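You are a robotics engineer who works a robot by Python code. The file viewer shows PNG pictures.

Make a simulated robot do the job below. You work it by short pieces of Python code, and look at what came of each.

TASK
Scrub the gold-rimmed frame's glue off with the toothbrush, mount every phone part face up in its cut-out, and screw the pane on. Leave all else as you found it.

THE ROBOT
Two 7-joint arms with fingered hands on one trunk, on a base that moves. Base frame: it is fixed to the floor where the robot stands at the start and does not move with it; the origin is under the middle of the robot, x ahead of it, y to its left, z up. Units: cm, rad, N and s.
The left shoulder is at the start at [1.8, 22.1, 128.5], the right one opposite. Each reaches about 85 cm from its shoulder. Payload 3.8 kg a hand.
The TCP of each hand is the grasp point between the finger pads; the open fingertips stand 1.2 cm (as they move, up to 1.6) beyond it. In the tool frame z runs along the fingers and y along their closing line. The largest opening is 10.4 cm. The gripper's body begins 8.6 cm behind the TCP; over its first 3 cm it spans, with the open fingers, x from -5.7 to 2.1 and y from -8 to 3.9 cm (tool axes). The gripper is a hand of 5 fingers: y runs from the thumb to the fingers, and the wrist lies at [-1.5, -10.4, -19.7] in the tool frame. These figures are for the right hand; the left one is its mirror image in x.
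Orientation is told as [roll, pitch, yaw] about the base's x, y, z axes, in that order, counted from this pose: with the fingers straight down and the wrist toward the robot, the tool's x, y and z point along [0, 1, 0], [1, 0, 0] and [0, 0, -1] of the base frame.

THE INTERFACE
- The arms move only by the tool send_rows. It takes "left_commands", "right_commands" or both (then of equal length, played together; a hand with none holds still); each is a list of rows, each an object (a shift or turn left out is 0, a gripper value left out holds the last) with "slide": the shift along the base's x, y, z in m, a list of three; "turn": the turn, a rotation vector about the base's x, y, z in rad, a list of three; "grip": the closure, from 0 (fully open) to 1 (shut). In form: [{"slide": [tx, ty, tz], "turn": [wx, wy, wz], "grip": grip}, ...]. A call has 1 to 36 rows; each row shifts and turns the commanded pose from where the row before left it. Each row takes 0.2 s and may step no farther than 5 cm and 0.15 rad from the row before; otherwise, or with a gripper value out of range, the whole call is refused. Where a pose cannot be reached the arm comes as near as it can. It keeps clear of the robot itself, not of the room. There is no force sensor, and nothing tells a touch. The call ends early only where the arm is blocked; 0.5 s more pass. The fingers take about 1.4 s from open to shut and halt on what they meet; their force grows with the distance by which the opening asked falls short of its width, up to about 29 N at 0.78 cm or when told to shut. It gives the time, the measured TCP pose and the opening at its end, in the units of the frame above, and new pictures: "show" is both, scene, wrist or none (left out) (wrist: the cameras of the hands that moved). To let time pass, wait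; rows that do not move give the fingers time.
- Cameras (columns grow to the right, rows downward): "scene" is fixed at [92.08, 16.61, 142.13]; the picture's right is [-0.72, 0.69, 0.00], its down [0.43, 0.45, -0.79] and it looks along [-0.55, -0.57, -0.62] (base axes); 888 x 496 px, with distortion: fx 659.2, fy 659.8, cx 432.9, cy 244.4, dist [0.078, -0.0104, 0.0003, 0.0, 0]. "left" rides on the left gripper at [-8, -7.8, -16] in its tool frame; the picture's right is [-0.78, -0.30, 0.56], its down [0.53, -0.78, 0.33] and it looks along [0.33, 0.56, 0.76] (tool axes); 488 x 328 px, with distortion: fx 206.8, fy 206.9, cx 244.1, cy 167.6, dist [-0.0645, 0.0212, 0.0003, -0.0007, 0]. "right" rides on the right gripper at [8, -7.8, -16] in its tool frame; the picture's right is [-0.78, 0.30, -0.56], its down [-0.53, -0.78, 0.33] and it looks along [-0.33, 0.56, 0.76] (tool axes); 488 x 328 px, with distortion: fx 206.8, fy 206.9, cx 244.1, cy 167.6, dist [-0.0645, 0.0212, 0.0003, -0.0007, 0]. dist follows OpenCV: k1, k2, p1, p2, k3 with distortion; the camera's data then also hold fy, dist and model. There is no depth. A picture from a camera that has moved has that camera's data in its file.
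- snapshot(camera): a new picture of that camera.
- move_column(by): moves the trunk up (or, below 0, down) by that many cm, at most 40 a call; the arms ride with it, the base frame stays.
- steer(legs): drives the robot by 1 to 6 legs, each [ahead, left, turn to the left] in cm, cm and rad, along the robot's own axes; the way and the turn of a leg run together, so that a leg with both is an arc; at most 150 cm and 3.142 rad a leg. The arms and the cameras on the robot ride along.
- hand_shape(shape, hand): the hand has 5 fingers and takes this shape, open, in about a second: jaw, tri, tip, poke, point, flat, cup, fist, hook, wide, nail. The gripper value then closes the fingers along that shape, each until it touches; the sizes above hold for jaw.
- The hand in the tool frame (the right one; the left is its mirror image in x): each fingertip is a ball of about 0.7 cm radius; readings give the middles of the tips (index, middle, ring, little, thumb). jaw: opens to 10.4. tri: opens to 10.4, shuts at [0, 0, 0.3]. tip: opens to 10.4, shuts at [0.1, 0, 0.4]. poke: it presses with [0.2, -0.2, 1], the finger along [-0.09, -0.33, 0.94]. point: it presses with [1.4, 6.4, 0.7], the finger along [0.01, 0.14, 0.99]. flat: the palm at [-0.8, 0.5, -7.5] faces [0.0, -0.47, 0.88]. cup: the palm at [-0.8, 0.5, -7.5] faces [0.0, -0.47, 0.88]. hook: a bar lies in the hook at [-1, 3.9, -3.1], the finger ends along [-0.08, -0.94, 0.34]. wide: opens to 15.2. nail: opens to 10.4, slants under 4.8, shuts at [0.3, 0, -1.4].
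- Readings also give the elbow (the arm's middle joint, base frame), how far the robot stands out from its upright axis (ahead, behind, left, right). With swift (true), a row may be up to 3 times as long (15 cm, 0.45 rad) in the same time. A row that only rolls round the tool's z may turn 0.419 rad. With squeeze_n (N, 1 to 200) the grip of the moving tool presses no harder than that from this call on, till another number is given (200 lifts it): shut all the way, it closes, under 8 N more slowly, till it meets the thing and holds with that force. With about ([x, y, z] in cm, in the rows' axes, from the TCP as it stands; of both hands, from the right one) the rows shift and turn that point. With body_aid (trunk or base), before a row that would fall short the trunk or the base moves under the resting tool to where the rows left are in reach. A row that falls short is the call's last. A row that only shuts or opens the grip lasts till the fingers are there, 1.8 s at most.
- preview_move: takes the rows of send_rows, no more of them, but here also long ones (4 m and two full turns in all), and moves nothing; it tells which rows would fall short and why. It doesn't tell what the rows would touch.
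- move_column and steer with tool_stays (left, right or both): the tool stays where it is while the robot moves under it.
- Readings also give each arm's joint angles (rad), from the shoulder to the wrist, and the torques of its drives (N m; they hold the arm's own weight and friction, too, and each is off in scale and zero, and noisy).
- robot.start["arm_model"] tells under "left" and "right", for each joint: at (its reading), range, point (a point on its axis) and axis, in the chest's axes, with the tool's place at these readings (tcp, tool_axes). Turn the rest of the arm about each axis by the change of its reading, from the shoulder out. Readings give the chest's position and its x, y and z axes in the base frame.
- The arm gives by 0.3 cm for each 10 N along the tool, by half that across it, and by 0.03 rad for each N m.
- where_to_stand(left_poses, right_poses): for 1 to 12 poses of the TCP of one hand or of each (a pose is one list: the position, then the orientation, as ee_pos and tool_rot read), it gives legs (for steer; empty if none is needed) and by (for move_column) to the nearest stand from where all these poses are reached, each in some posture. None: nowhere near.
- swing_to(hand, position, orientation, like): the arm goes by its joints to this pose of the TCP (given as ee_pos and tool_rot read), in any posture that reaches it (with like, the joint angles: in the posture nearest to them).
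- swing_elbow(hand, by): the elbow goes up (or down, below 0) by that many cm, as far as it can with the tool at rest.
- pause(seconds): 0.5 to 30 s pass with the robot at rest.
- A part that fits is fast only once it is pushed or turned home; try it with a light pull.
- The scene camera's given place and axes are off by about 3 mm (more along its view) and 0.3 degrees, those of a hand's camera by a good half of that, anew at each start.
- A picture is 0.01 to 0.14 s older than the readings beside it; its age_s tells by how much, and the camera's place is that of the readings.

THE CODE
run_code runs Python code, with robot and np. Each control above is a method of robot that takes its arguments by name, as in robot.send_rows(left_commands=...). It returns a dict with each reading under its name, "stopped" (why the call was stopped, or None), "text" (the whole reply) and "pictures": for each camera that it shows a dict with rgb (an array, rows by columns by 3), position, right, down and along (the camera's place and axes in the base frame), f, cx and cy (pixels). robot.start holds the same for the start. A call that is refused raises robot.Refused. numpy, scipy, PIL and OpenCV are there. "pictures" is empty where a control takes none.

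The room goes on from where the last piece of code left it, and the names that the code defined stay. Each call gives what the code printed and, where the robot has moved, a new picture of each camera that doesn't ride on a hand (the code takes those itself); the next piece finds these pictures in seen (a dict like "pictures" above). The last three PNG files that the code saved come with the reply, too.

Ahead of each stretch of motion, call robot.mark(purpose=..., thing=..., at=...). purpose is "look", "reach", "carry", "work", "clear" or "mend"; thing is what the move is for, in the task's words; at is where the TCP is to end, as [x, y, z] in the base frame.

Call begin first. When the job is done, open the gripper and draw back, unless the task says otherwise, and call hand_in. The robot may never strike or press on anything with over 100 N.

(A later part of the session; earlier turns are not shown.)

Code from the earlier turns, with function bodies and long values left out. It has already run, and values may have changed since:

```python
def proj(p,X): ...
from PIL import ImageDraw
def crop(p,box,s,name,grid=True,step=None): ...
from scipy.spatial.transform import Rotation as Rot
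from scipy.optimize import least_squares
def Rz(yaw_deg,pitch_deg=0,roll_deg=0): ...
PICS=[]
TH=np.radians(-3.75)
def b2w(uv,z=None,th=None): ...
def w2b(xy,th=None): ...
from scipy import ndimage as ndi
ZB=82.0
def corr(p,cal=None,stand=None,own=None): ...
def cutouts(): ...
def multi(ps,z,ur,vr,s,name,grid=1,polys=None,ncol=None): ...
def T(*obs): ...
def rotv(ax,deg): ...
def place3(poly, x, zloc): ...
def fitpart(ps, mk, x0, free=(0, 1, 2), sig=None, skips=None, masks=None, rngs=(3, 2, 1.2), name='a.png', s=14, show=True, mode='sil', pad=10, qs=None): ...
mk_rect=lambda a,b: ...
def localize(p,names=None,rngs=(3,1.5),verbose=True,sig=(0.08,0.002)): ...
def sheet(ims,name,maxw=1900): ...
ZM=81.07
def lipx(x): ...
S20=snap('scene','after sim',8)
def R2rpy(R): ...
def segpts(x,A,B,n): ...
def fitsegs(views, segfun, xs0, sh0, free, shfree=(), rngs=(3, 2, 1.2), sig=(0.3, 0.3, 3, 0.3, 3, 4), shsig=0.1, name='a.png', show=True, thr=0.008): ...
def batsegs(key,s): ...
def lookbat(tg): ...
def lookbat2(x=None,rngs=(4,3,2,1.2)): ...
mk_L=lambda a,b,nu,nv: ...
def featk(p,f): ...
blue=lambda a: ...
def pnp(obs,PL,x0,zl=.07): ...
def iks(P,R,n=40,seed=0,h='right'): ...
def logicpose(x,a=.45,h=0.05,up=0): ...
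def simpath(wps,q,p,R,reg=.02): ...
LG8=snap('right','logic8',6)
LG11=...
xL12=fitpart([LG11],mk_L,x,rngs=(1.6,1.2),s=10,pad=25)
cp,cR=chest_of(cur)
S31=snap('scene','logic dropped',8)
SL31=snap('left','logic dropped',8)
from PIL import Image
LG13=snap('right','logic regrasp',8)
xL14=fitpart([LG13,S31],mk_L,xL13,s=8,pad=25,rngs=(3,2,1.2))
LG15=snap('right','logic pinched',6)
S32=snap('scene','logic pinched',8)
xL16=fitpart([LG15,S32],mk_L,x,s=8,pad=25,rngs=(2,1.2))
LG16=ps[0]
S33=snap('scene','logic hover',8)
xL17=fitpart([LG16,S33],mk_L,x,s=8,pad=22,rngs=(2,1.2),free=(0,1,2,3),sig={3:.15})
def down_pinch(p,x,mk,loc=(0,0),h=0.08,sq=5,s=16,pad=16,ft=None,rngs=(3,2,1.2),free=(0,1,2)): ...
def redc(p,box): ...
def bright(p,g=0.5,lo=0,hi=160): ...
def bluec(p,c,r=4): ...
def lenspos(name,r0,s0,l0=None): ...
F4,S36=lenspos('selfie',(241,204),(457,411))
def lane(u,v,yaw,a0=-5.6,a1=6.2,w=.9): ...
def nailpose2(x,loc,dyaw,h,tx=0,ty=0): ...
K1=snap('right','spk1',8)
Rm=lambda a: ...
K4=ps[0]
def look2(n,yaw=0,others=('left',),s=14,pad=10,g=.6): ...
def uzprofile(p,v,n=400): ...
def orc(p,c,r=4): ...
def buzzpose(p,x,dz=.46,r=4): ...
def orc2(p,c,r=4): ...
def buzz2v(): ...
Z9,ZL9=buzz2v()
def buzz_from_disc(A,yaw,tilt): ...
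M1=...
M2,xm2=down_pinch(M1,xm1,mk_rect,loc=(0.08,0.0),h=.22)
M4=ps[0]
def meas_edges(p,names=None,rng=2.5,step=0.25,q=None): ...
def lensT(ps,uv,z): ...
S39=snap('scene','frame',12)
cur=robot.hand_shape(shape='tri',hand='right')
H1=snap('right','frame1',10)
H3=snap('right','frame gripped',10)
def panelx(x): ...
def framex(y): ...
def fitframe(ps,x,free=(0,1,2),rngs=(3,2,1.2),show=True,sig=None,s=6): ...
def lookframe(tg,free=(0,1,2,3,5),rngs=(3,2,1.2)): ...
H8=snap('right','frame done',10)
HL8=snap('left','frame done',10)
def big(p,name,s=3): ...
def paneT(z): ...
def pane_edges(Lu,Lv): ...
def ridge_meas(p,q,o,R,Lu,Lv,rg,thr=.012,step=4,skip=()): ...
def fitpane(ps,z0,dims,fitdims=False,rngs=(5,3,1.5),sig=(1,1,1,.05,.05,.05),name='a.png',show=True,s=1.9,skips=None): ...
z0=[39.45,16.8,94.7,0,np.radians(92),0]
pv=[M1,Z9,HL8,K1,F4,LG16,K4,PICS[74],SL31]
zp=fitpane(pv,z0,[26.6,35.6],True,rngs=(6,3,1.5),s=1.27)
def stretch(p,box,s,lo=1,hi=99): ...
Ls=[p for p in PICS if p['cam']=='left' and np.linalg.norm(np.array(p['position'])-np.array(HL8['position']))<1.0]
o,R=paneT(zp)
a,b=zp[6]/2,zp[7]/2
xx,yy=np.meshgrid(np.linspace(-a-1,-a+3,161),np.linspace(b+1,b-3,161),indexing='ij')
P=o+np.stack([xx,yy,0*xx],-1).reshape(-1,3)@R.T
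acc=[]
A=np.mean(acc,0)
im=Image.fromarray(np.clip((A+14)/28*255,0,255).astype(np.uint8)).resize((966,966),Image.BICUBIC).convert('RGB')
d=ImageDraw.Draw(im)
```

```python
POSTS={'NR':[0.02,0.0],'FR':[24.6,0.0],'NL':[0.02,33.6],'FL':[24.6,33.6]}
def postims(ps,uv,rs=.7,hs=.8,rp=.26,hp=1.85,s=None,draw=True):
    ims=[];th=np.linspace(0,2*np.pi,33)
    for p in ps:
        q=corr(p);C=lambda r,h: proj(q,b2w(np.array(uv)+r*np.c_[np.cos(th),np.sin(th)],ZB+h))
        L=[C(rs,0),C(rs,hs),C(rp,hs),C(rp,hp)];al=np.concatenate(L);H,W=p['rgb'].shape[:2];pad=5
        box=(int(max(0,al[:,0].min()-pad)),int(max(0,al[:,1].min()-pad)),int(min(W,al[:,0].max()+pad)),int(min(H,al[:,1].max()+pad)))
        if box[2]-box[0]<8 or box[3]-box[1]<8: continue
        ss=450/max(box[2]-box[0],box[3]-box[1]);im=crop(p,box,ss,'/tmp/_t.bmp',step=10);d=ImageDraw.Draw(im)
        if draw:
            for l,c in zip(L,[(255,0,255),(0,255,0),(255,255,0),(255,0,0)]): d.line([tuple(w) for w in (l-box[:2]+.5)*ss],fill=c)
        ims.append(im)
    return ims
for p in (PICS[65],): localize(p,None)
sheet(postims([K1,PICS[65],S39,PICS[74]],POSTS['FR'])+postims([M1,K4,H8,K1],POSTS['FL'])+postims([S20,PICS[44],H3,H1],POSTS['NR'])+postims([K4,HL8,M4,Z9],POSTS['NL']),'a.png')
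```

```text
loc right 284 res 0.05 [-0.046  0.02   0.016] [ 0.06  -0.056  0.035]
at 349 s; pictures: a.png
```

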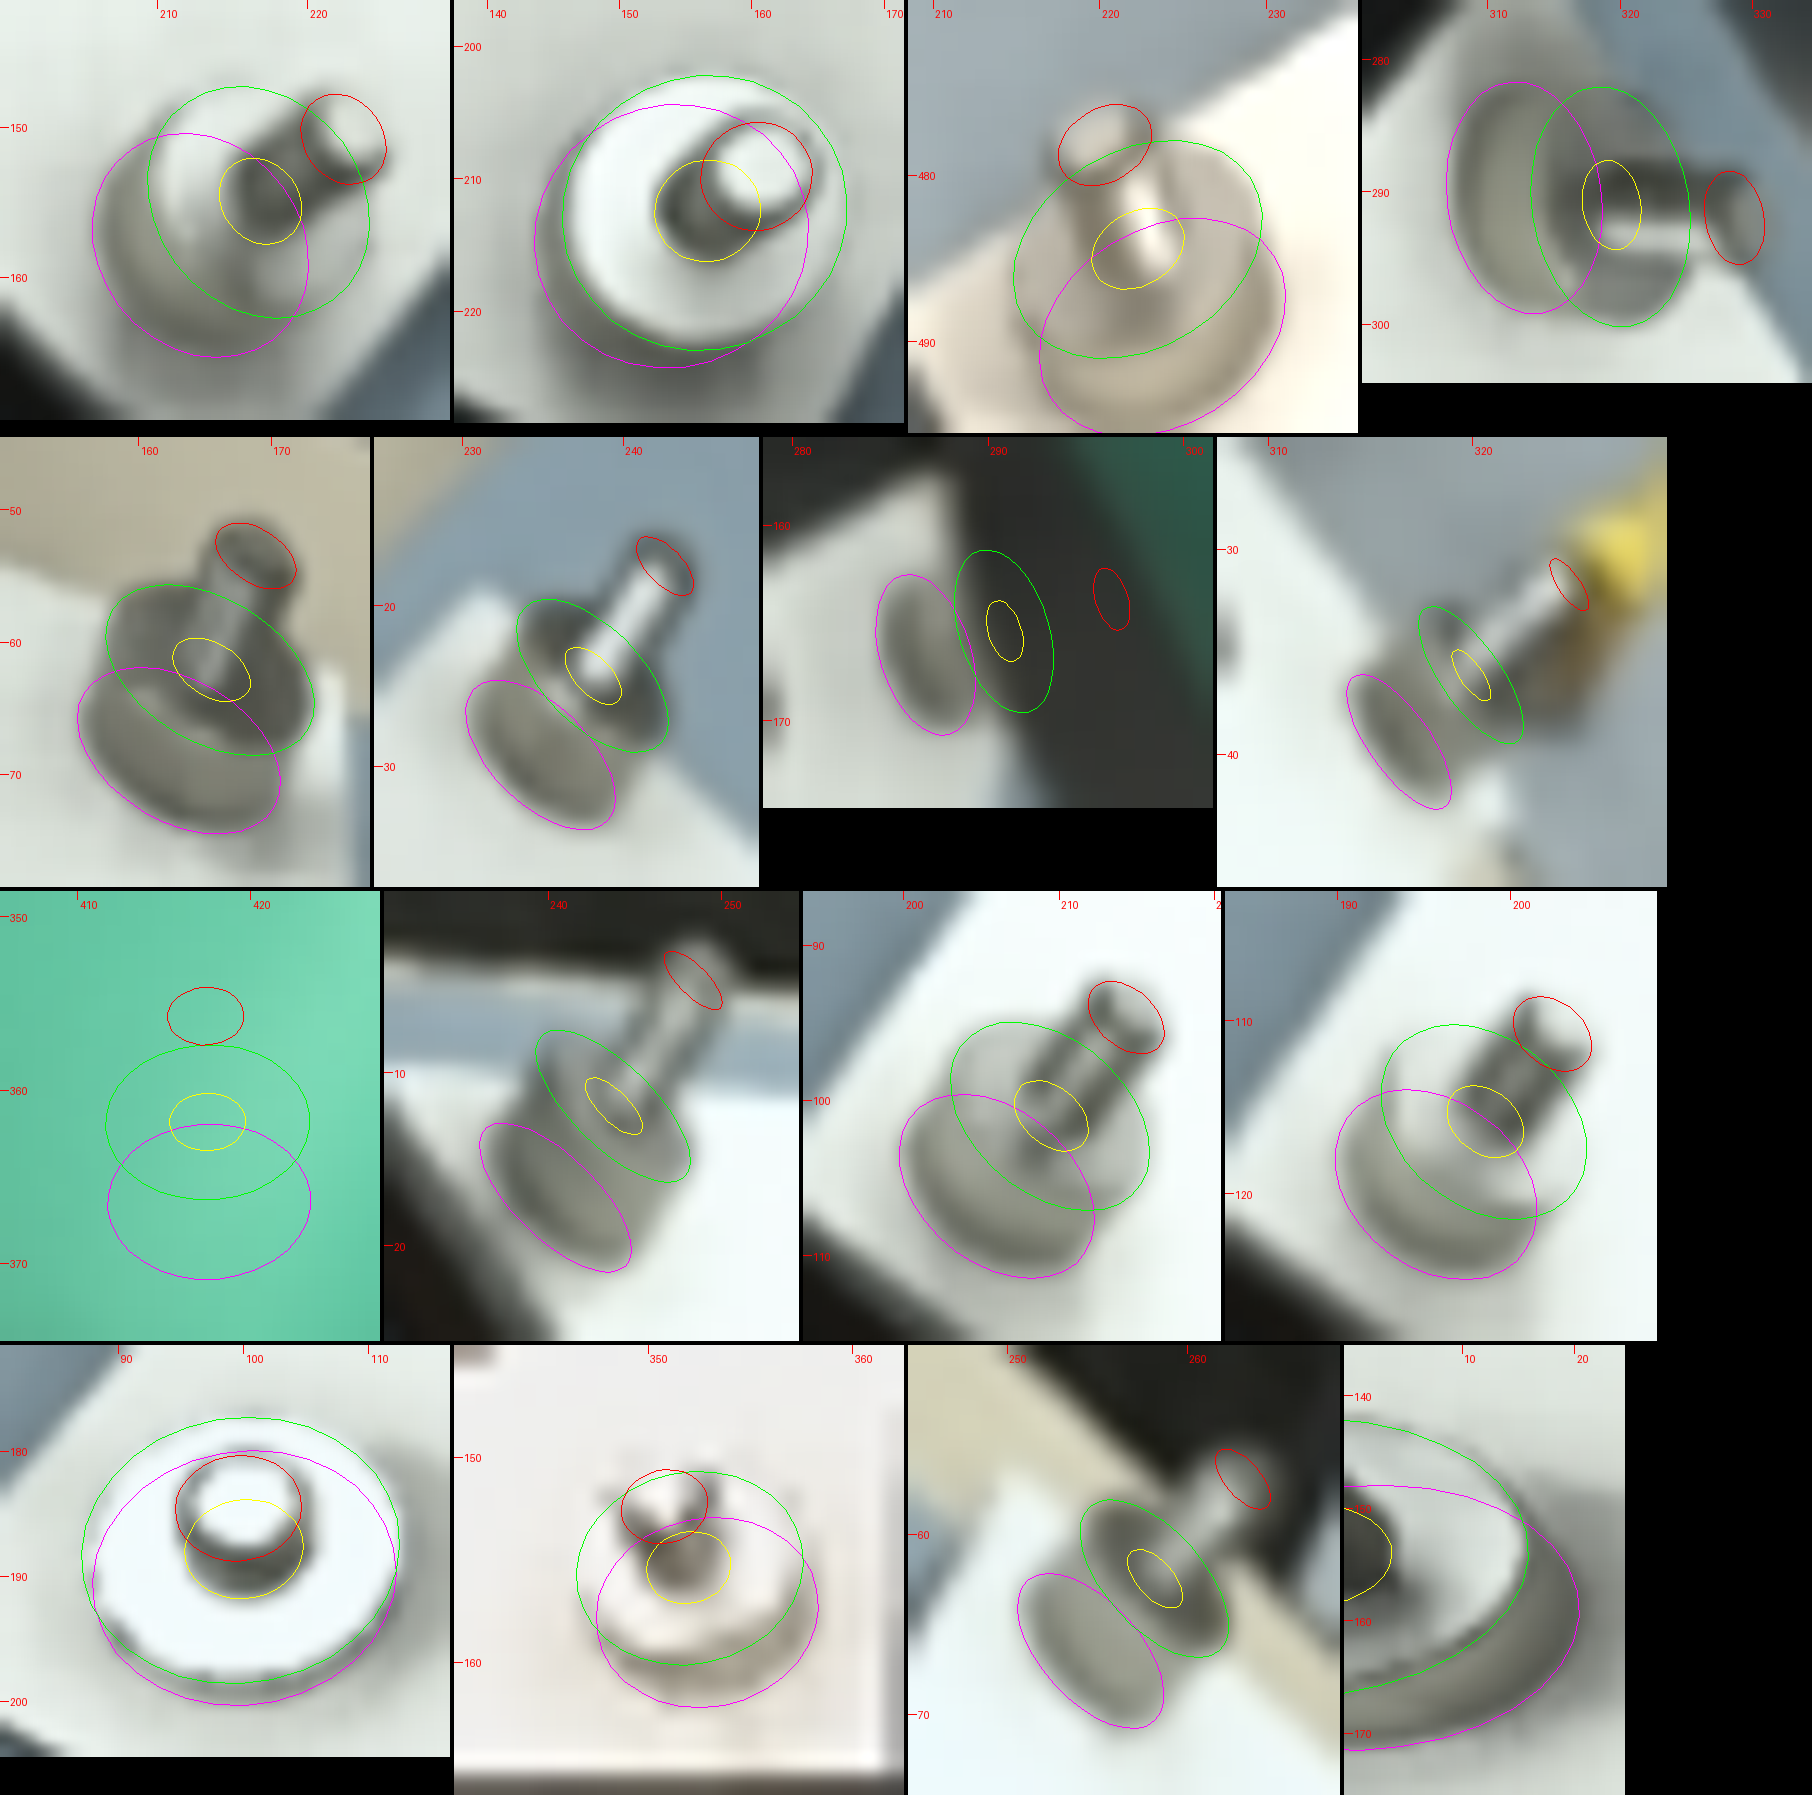

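```python
sheet([crop(M4,(330,0,488,220),5.5,'/tmp/_t.bmp'),crop(K1,(310,0,460,140),6,'/tmp/_t.bmp')],'a.png')
sheet([crop(M1,(180,0,420,110),7.5,'/tmp/_t.bmp')],'b.png')
big(PICS[6],'c.png',3)
```

```text
at 349 s; pictures: a.png, b.png, c.png
```

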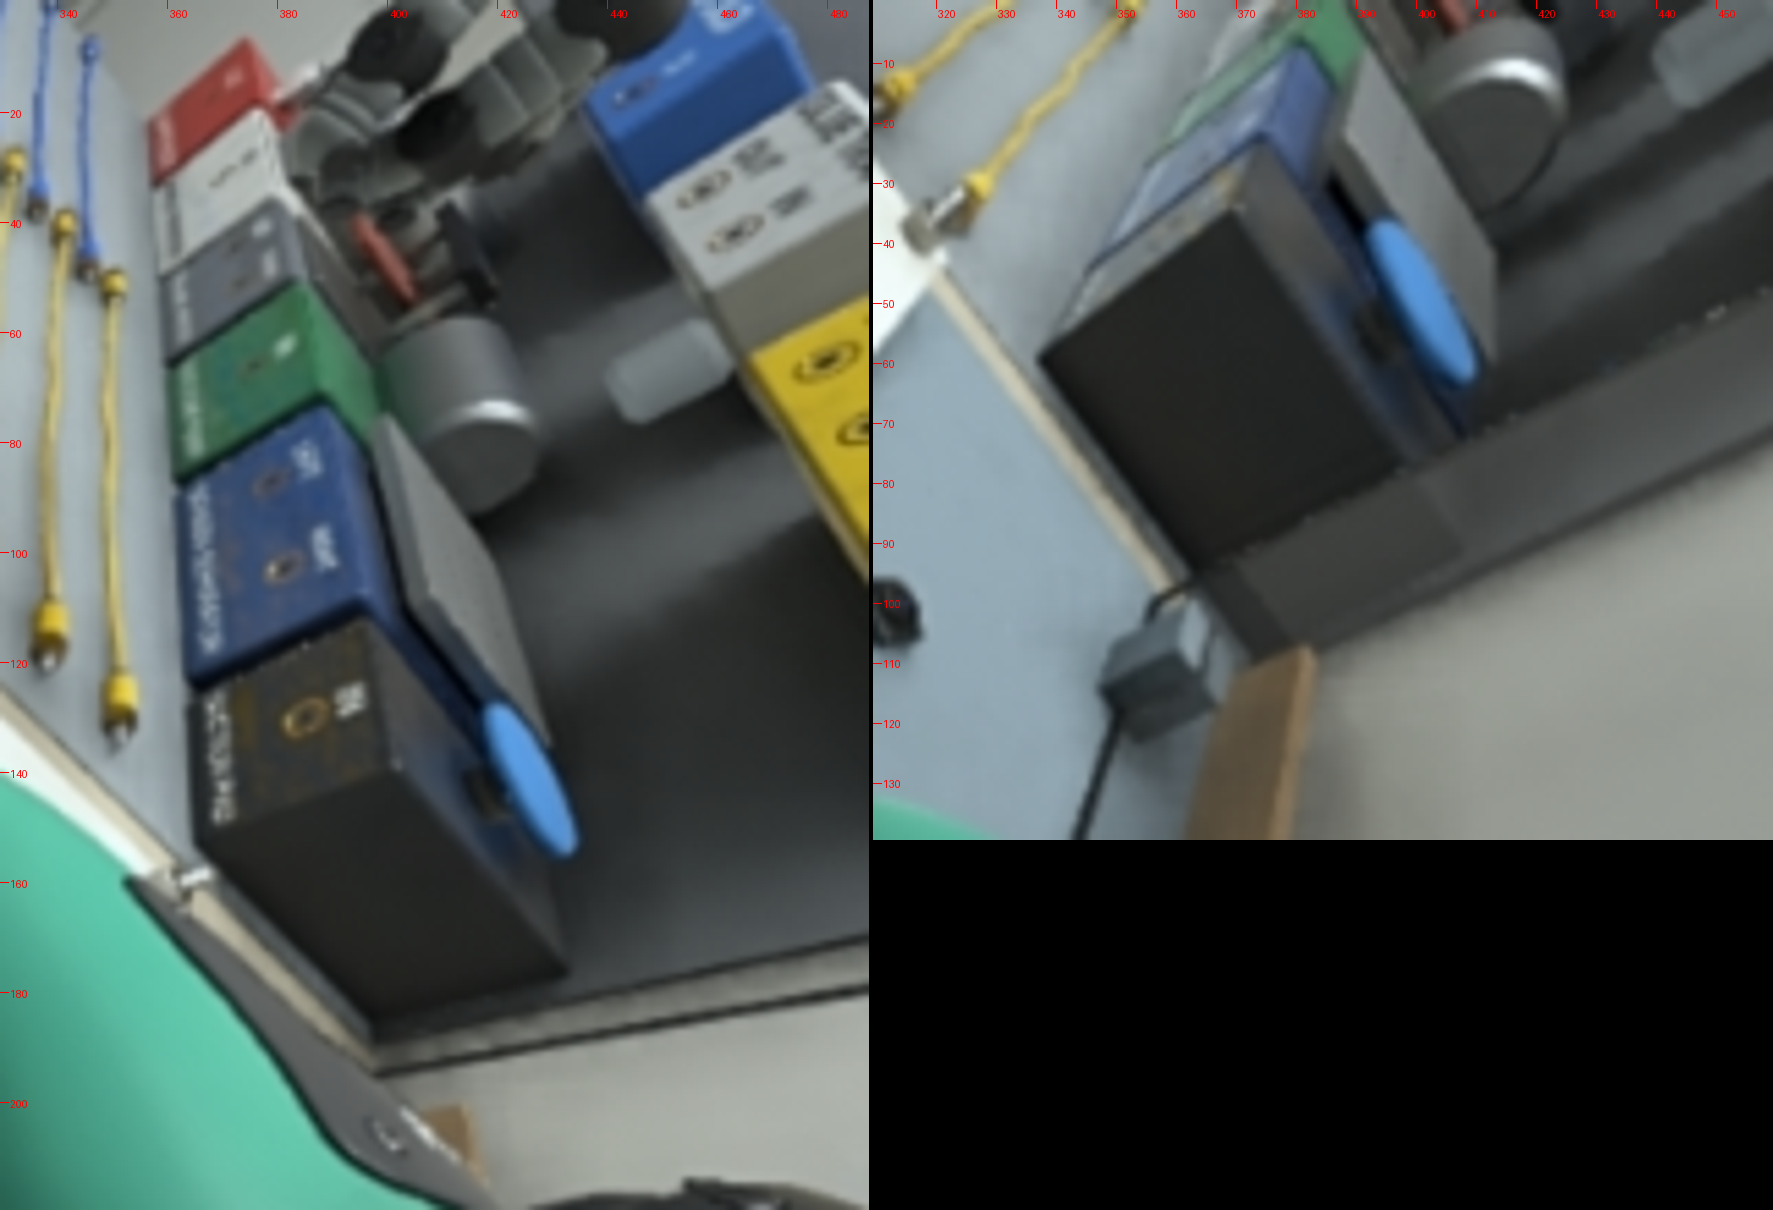

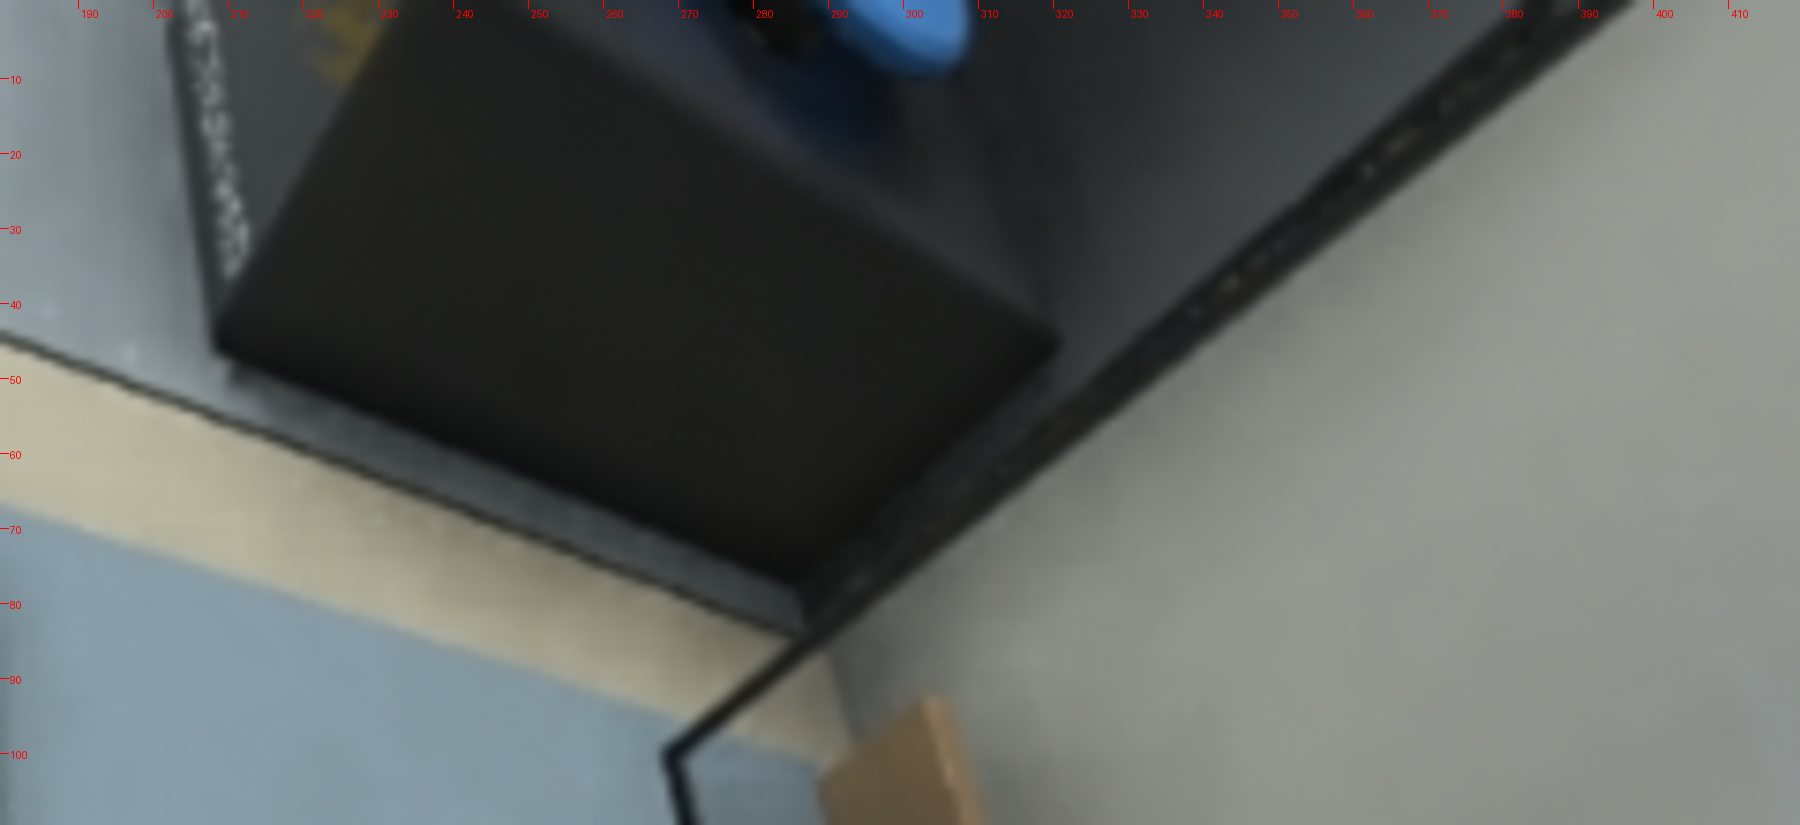

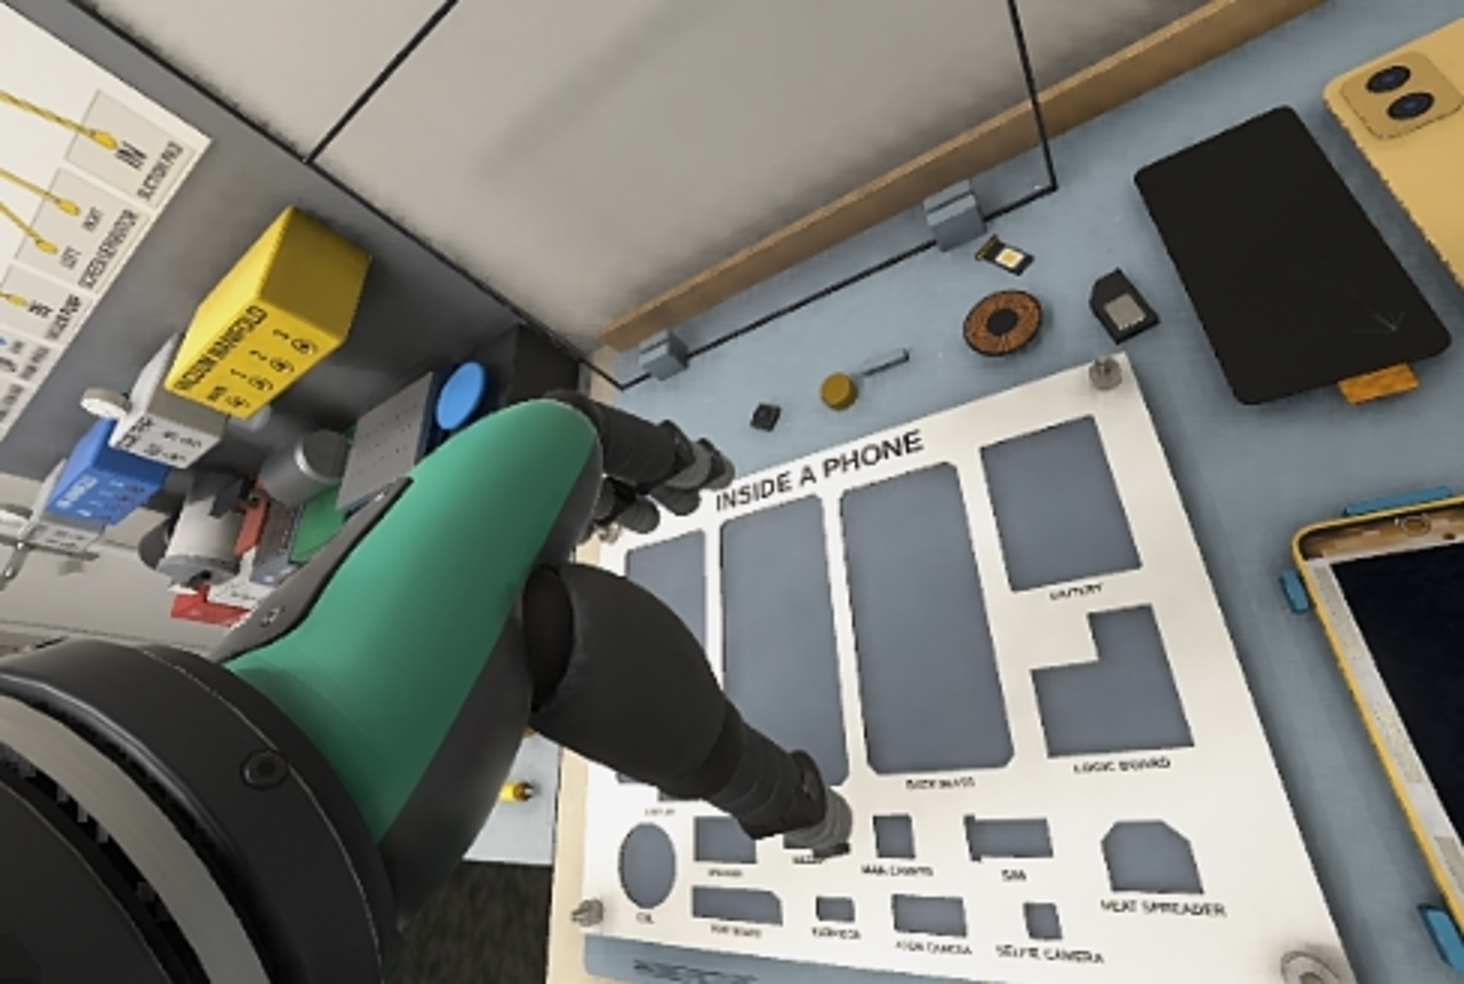

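```python
def TT(n,*o):
    X,b,e=T(*[(p,np.array(uv,float)) for p,uv in o]);print(n,np.round(b,1),round(X[2],1),e)
P6=PICS[6]
TT('black front bottom',(M4,(365.5,153)),(K1,(337,59)),(M1,(208.5,46)))
TT('black front top',(M4,(401.5,138.5)),(K1,(370.7,33.8)))
TT('black back top',(M4,(432.5,176)),(K1,(408,91)),(M1,(321,45)),(P6,(173,108)))
TT('blue disc',(M4,(426,141)),(K1,(401,50)),(P6,(153.5,131.5)))
TT('yellow back top right',(P6,(97.7,69)),(HL8,(30.6,177.7)))
TT('yellow front bottom right',(P6,(113.7,112.7)),(HL8,(85.7,187)))
TT('yellow front top right',(P6,(88,96.7)),(HL8,(42.3,178.6)))
TT('ledge end top',(M1,(305,92.5)),(K1,(382,107.5)),(P6,(200.5,110.5)))
print(cur['text'])
```

```text
black front bottom [31.1 41.5] 80.5 [0.04, 0.04, 0.03]
black front top [31.2 41.9] 87.8 [0.05, 0.05]
black back top [45.6 41.6] 87.8 [0.12, 0.15, 0.07, 0.2]
blue disc [38.3 45.5] 89.8 [0.12, 0.06, 0.13]
yellow back top right [45.7 44.7] 105.8 [0.21, 0.21]
yellow front bottom right [37.  44.4] 100.2 [0.01, 0.01]
yellow front top right [37.8 44.6] 105.6 [0.17, 0.17]
ledge end top [43.3 34.6] 84.3 [0.29, 0.02, 0.29]
t: 349.2
left_ee_pos: [66.12, 19.91, 96.06]
left_tool_rot: [0.002, 0.003, -1.049]
left_opening: 10.35
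left_shape: jaw
left_fingertips: [[-0.63, 5.76, 0.31], [1.13, 5.88, 0.41], [2.82, 5.92, 0.0], [4.32, 5.73, -1.87], [0.0, -5.87, 0.24]]
left_joint angles: [1.473, 1.011, -0.726, 1.518, 1.829, -1.649, -0.789]
left_joint torques: [12.23, 1.63, 7.01, 2.11, 0.45, 0.51, -0.04]
left_elbow: [33.03, 30.25, 100.63]
right_ee_pos: [72.52, -4.32, 86.61]
right_tool_rot: [-0.168, -0.003, 1.495]
right_opening: 8.34
right_shape: tri
right_fingertips: [[0.76, 4.88, 0.43], [-0.89, 4.92, 0.41], [-2.48, -0.67, -5.53], [-3.54, -0.81, -6.14], [0.02, -5.04, 0.24]]
right_joint angles: [2.005, 0.572, -1.71, 1.751, 1.581, -0.841, -0.084]
right_joint torques: [14.11, -0.19, 8.92, -1.54, -0.06, 0.7, 0.03]
right_elbow: [62.25, -46.34, 108.55]
right joints allow a turn about the tool's z of: [3.142, -2.618]
trunk travel left (down, up): [-13.4, 32.2]
robot x, y, heading: [19.79, -20.63, 0.253]
stands out: [61.6, 36.3, 53.1, 42.1]
chest position: [24.44, -19.42, 105.55]
chest axes: [[0.9336, 0.2411, -0.2649], [-0.2501, 0.9682, -0.0001], [0.2565, 0.0664, 0.9643]]
at 349 s; pictures: none, as the robot has not moved
```

```python
for h in ('left','right'): print(h,[np.round(j['range'],2).tolist() for j in robot.start['arm_model'][h]['joints']] if 'joints' in robot.start['arm_model'][h] else robot.start['arm_model'][h])
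def handonpane(h,phi=30,xg=2.2,d=1.15,b=17.9,dz=0,el=0):
    s=1 if h=='right' else -1;c,sn=np.cos(np.radians(phi)),np.sin(np.radians(phi))
    z=np.array([0,s*c,-sn]);y=np.array([0,-s*sn,-c]);R=np.c_[np.cross(y,z),y,z]
    R=rotv([0,0,1],s*el)@R
    return np.array([xg,-s*(b-d),dz])-R@[0,0,.35],R
def handpose(h,z,**k):
    o,R=paneT(z);p,Rh=handonpane(h,**k);return o+R@p,R@Rh
def pz(u,v,z,th): return np.array([u,v,z,0,-np.radians(th),0])
KEY=[pz(39.55,16.85,94.56,88),pz(39.7,15,99,88),pz(30,16,98,55),pz(18,16.8,91,15),pz(12.31,16.8,84.2,0)]
LP=[list(map(float,np.r_[p,R2rpy(R)])) for p,R in [handpose('left',k) for k in KEY]];RP=[list(map(float,np.r_[p,R2rpy(R)])) for p,R in [handpose('right',k) for k in KEY]]
print(np.round(RP,2));print(np.round(LP,2))
print(np.round(R2rpy(Rz(30,10,5)),3))
```

```text
left {'at': [0.69394, 0.11903, -0.89274, 1.67936, 0.09058, -1.59942, 0.8978], 'range': [[-1.15192, 2.96706], [-0.40143, 2.56563], [-2.56563, 2.56563], [0.03491, 2.51327], [-2.86234, 2.86234], [-2.00713, 2.00713], [-3.00197, 3.00197]], 'point': [[3.98, 15.22, 0.02], [3.98, 22.12, 0.02], [9.55, 23.16, -6.66], [24.13, 23.3, -21.29], [31.1, 15.2, -19.11], [41.57, -2.23, -9.94], [45.0, -2.23, -14.24]], 'axis': [[0.0, -1.0, 0.0001], [0.7686, 0.0001, 0.6397], [-0.6352, -0.1187, 0.7632], [-0.5509, -0.6229, -0.5554], [-0.4693, 0.7816, -0.411], [-0.6111, -0.6234, -0.4878], [-0.6238, -0.0001, 0.7816]], 'slides': [False, False, False, False, False, False, False], 'tcp': [52.56, -3.73, -29.37], 'tool_axes': [[-0.0001, 1.0, 0.0], [0.9996, 0.0001, 0.0278], [0.0278, 0.0, -0.9996]]}
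right {'at': [0.54507, 2.06333, -1.16955, 2.50891, 0.49707, -0.48712, 1.31493], 'range': [[-1.15192, 2.96706], [-0.40143, 2.56563], [-2.56563, 2.56563], [0.03491, 2.51327], [-2.86234, 2.86234], [-2.00713, 2.00713], [-3.00197, 3.00197]], 'point': [[3.98, -15.19, 0.03], [3.98, -22.1, 0.03], [1.84, -29.81, 3.57], [-0.95, -49.11, 10.39], [7.18, -46.94, 3.45], [21.54, -36.83, -10.3], [24.98, -36.83, -14.6]], 'axis': [[0.0, -1.0, 0.0001], [-0.855, -0.0001, -0.5185], [-0.2452, -0.8811, 0.4044], [0.6087, 0.1848, 0.7716], [0.6439, 0.4532, -0.6165], [0.7561, -0.2534, 0.6034], [0.6239, 0.0005, -0.7815]], 'slides': [False, False, False, False, False, False, False], 'tcp': [32.53, -35.32, -29.72], 'tool_axes': [[0.0, 1.0, 0.0006], [0.9996, 0.0, 0.0279], [0.0279, 0.0006, -0.9996]]}
[[ 95.84 -26.18  96.76   1.55   0.03  -0.59]
 [ 95.86 -28.04 101.2    1.55   0.03  -0.59]
 [ 87.47 -26.44  99.9    1.23   0.52  -0.68]
 [ 76.51 -24.87  91.74   0.49   0.99  -1.22]
 [ 70.96 -24.48  84.38   0.     1.05  -1.64]]
[[ 98.24   7.84  96.76  -1.55   0.03   0.45]
 [ 98.26   5.98 101.2   -1.55   0.03   0.45]
 [ 89.87   7.58  99.9   -1.23   0.52   0.54]
 [ 78.92   9.15  91.74  -0.49   0.99   1.08]
 [ 73.36   9.55  84.38   0.     1.05   1.5 ]]
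[0.087 0.175 0.524]
at 349 s; pictures: none, as the robot has not moved
```

```python
r=robot.where_to_stand(left_poses=LP,right_poses=RP);print(r['text'])
def chest_for(bx,by,hd,ahead=4.8,z=105.5,pitch=15.4):
    Rh=Rot.from_rotvec([0,0,hd]).as_matrix();return np.array([bx,by,z])+Rh@[ahead,0,0],Rh@Rot.from_rotvec([0,np.radians(pitch),0]).as_matrix()
def report(bx,by,hd,keys=KEY,n=25,**k):
    global cp,cR
    cp,cR=chest_for(bx,by,hd)
    for h in ('right','left'):
        for kk in keys:
            P,R=handpose(h,kk,**k);o=iks(P,R,n,h=h);o.sort(key=lambda a:-a[2])
            print(h,np.round(kk[:3],0),len(o),[(np.round(q,2).tolist(),np.round(el,0).tolist(),round(m,2)) for q,el,m in o[:1]])
report(24,-5,-0.07)
```

```text
legs: [[0.0, 0.0, -0.262]]
by: -10.0
right [40. 17. 95.] 20 [([0.78, 0.35, -0.13, 1.64, 0.85, -0.6, 1.23], [46.0, -39.0, 82.0], np.float64(0.76))]
right [40. 15. 99.] 20 [([0.87, 0.48, -0.18, 1.65, 0.88, -0.63, 1.35], [47.0, -42.0, 85.0], np.float64(0.86))]
right [30. 16. 98.] 21 [([2.2, 1.18, -1.84, 1.91, -1.77, 0.61, -0.89], [42.0, -54.0, 109.0], np.float64(0.6))]
right [18. 17. 91.] 15 [([1.83, 1.2, -1.41, 1.96, -1.39, 1.25, -0.87], [42.0, -55.0, 105.0], np.float64(0.55))]
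right [12. 17. 84.] 13 [([1.95, 1.23, -1.73, 2.0, -1.26, 1.23, -0.86], [42.0, -55.0, 105.0], np.float64(0.51))]
left [40. 17. 95.] 20 [([0.96, 0.8, -0.6, 1.62, 0.8, -0.29, 1.78], [51.0, 35.0, 89.0], np.float64(0.89))]
left [40. 15. 99.] 20 [([0.89, 0.49, -0.25, 1.66, 0.81, -0.6, 1.44], [53.0, 28.0, 85.0], np.float64(0.85))]
left [30. 16. 98.] 21 [([2.12, 1.19, -1.75, 1.91, -1.78, 0.64, -0.91], [49.0, 42.0, 108.0], np.float64(0.6))]
left [18. 17. 91.] 15 [([1.93, 1.24, -1.53, 1.95, -1.34, 1.23, -0.93], [48.0, 42.0, 106.0], np.float64(0.57))]
left [12. 17. 84.] 13 [([1.47, 1.25, -1.19, 1.99, -1.36, 1.38, -0.88], [47.0, 42.0, 101.0], np.float64(0.52))]
at 349 s; pictures: scene
```

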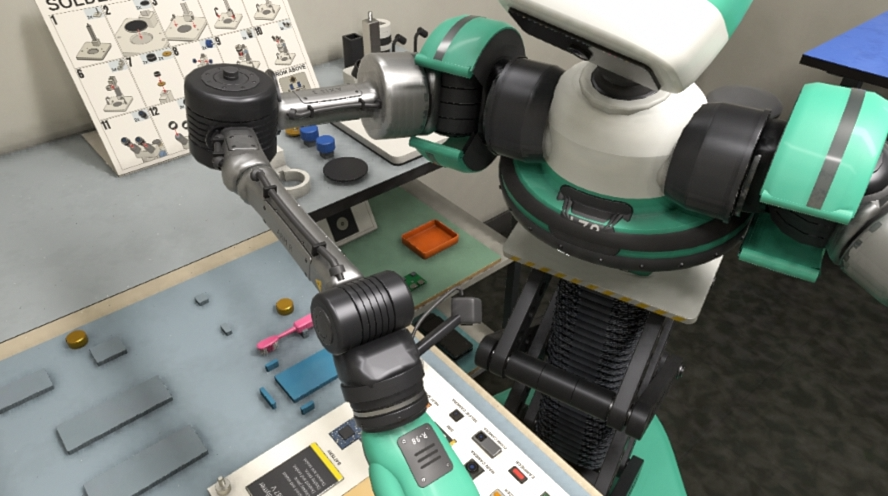

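```python
co=cutouts();pl=[np.array([[e[0],e[2]],[e[1],e[2]],[e[1],e[3]],[e[0],e[3]]]) for k,e in co.items() if k in('display','logic','glass','battery')]
multi([M1,K4,H8],ZB,(17,24.5),(23,34),52,'a.png',grid=100,polys=pl,ncol=3)
multi([K1,H1,S39],ZB,(6,24),(0,16),38,'b.png',grid=100,polys=pl,ncol=3)
# shield height before (on mat) and now
c=place3(np.array([[-1.05,.95]]),xL12,0)[0][0];cb=w2b(c)
a=fitpart([LG11,LG8],mk_rect,[cb[0],cb[1],90.2,81.4,0,0,1e-4,2.3,2.5],free=(0,1,2,3,7,8),rngs=(3,2,1.2),show=False)
b=fitpart([PICS[229],S39,HL8,K1],mk_rect,[9.27,4.87,0,82.45,0,0,1e-4,a[7],a[8]],free=(0,1,2,3,4,5),rngs=(3,2,1.2),name='c.png',s=8)
print(a[3]-ZM,b[3]-ZB)
```

```text
fit [ 18.844 -29.144  90.809  81.053   0.      0.      0.      2.246   2.688] res [(42, 0.09), (22, 0.27)]
fit [ 9.082  4.752  0.463 82.636 -0.178  0.9    0.     2.246  2.688] res [(36, 0.25), (30, 0.12), (44, 0.12), (13, 0.22)]
-0.01718560741923625 0.22278850538538109
at 349 s; pictures: a.png, b.png, c.png
```

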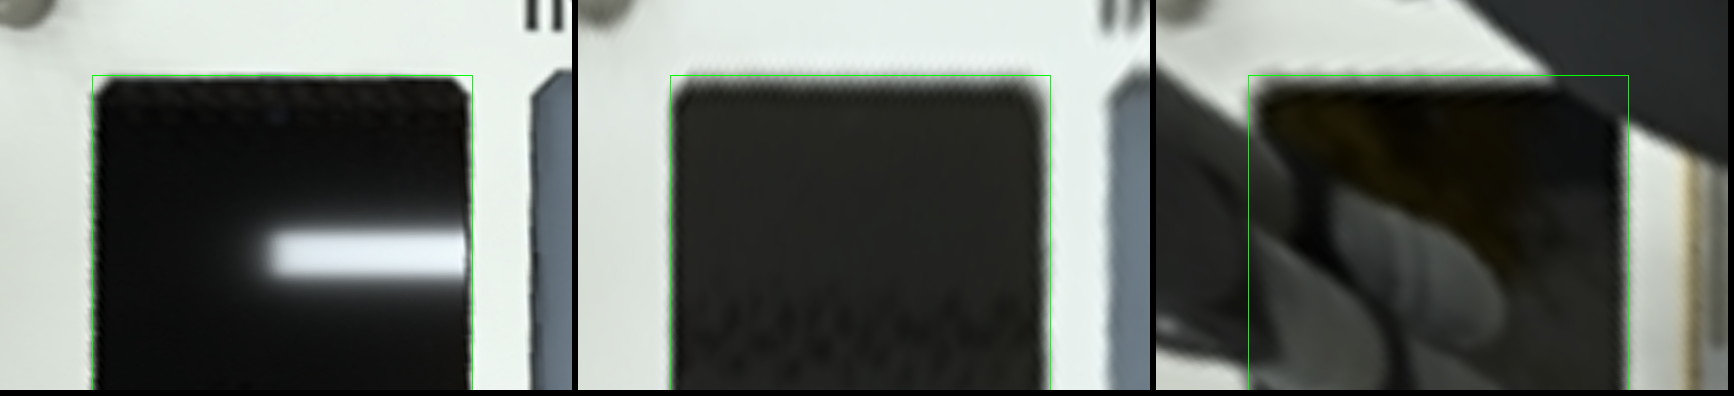

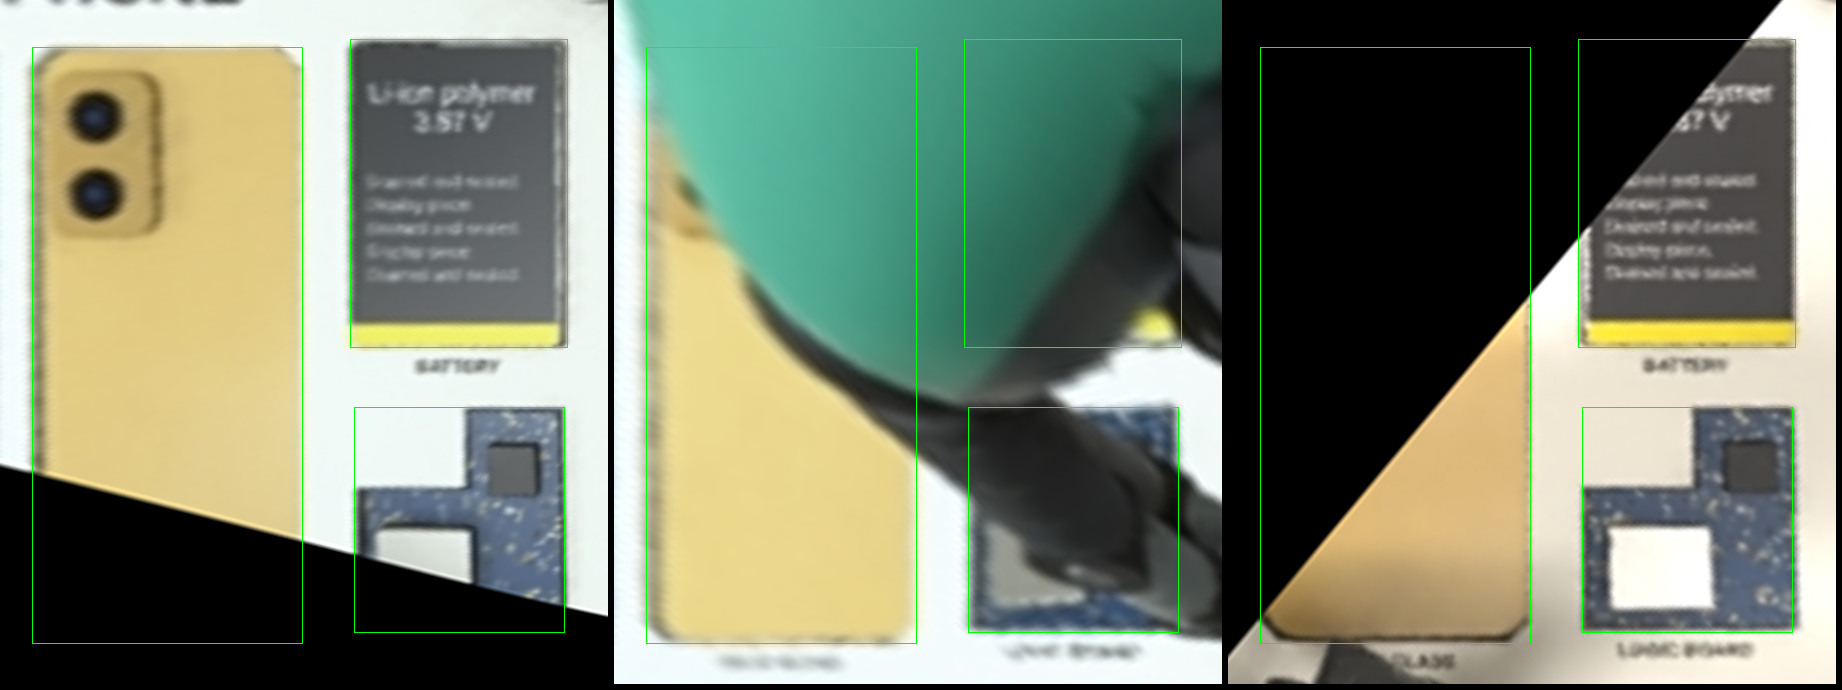

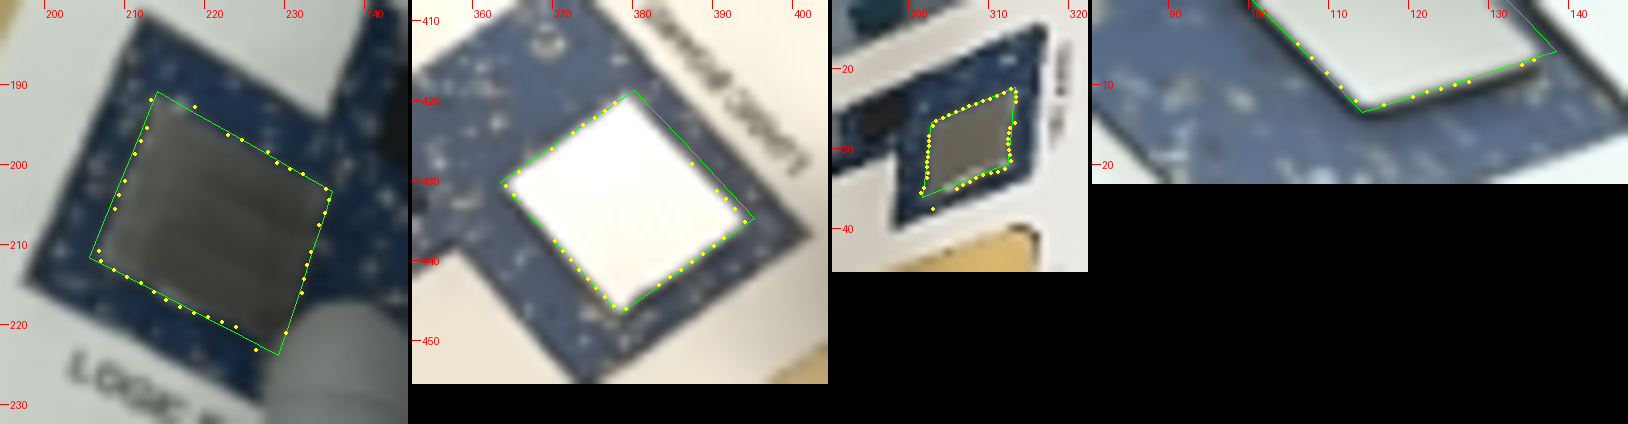

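```python
c=place3(np.array([[-1.2,.85]]),xL16,0)[0][0];cb=w2b(c)
a=fitpart([LG15,S32],mk_rect,[cb[0],cb[1],9.4,82.85,0,0,1e-4,2.2,2.65],free=(0,1,3),rngs=(3,2,1.2),name='a.png',s=10)
print(a[3]-ZB,b[3]-ZB)
```

```text
fit [12.14   0.679  9.4   82.729  0.     0.     0.     2.2    2.65 ] res [(31, 0.18), (41, 0.15)]
0.3157513939419374 0.22278850538538109
at 349 s; pictures: a.png
```

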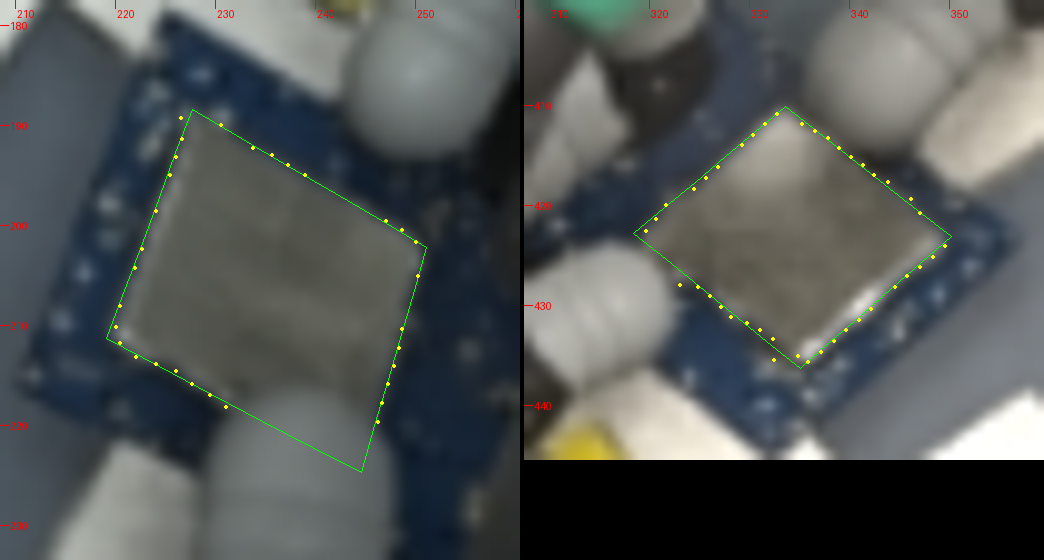

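```python
for nm,pp,x in (('on board',[LG13,S31],xL14),('pinched',[LG15,S32],xL16),('hover',[LG16,S33],xL17),('seated',[PICS[229],S39],np.r_[10.316,3.914,0,ZB-.3,0,0,xL16[6:]])):
    c=w2b(place3(np.array([[-1.2,.85]]),x,0)[0][0]);print(nm)
    a=fitpart(pp,mk_rect,[c[0],c[1],x[2],x[3]+.45,0,0,1e-4,2.15,2.6],free=(0,1,3,7,8),rngs=(3,2,1.2),name='a.png',s=10)
    print('   top over board',round(a[3]-ZB,3))
```

```text
on board
fit [12.465  0.67   7.436 82.829  0.     0.     0.     2.228  2.577] res [(43, 0.11), (27, 0.05)]
   top over board 0.416
pinched
fit [12.141  0.679  9.399 82.726  0.     0.     0.     2.206  2.633] res [(36, 0.11), (42, 0.15)]
   top over board 0.313
hover
fit [ 9.58   4.77  -0.3   82.782  0.     0.     0.     2.237  2.615] res [(31, 0.16), (35, 0.14)]
   top over board 0.369
seated
fit [ 9.121  4.717  0.    82.588  0.     0.     0.     2.134  2.637] res [(39, 0.22), (46, 0.09)]
   top over board 0.175
at 349 s; pictures: a.png
```

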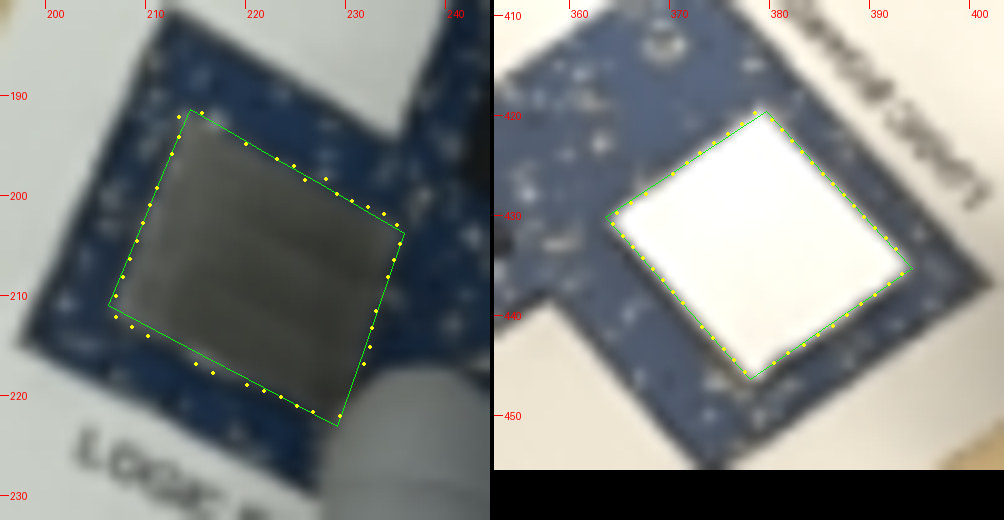

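```python
Lp=np.array([[7.355,1.157],[13.276,1.157],[13.276,3.77],[11.18,3.77],[11.18,6.671],[7.355,6.671]])
multi([K1,PICS[229],S39,M4,H8,F4],ZB,(6.5,14),(0.3,7.5),82,'a.png',grid=100,ncol=3)
```

```text
at 349 s; pictures: a.png
```

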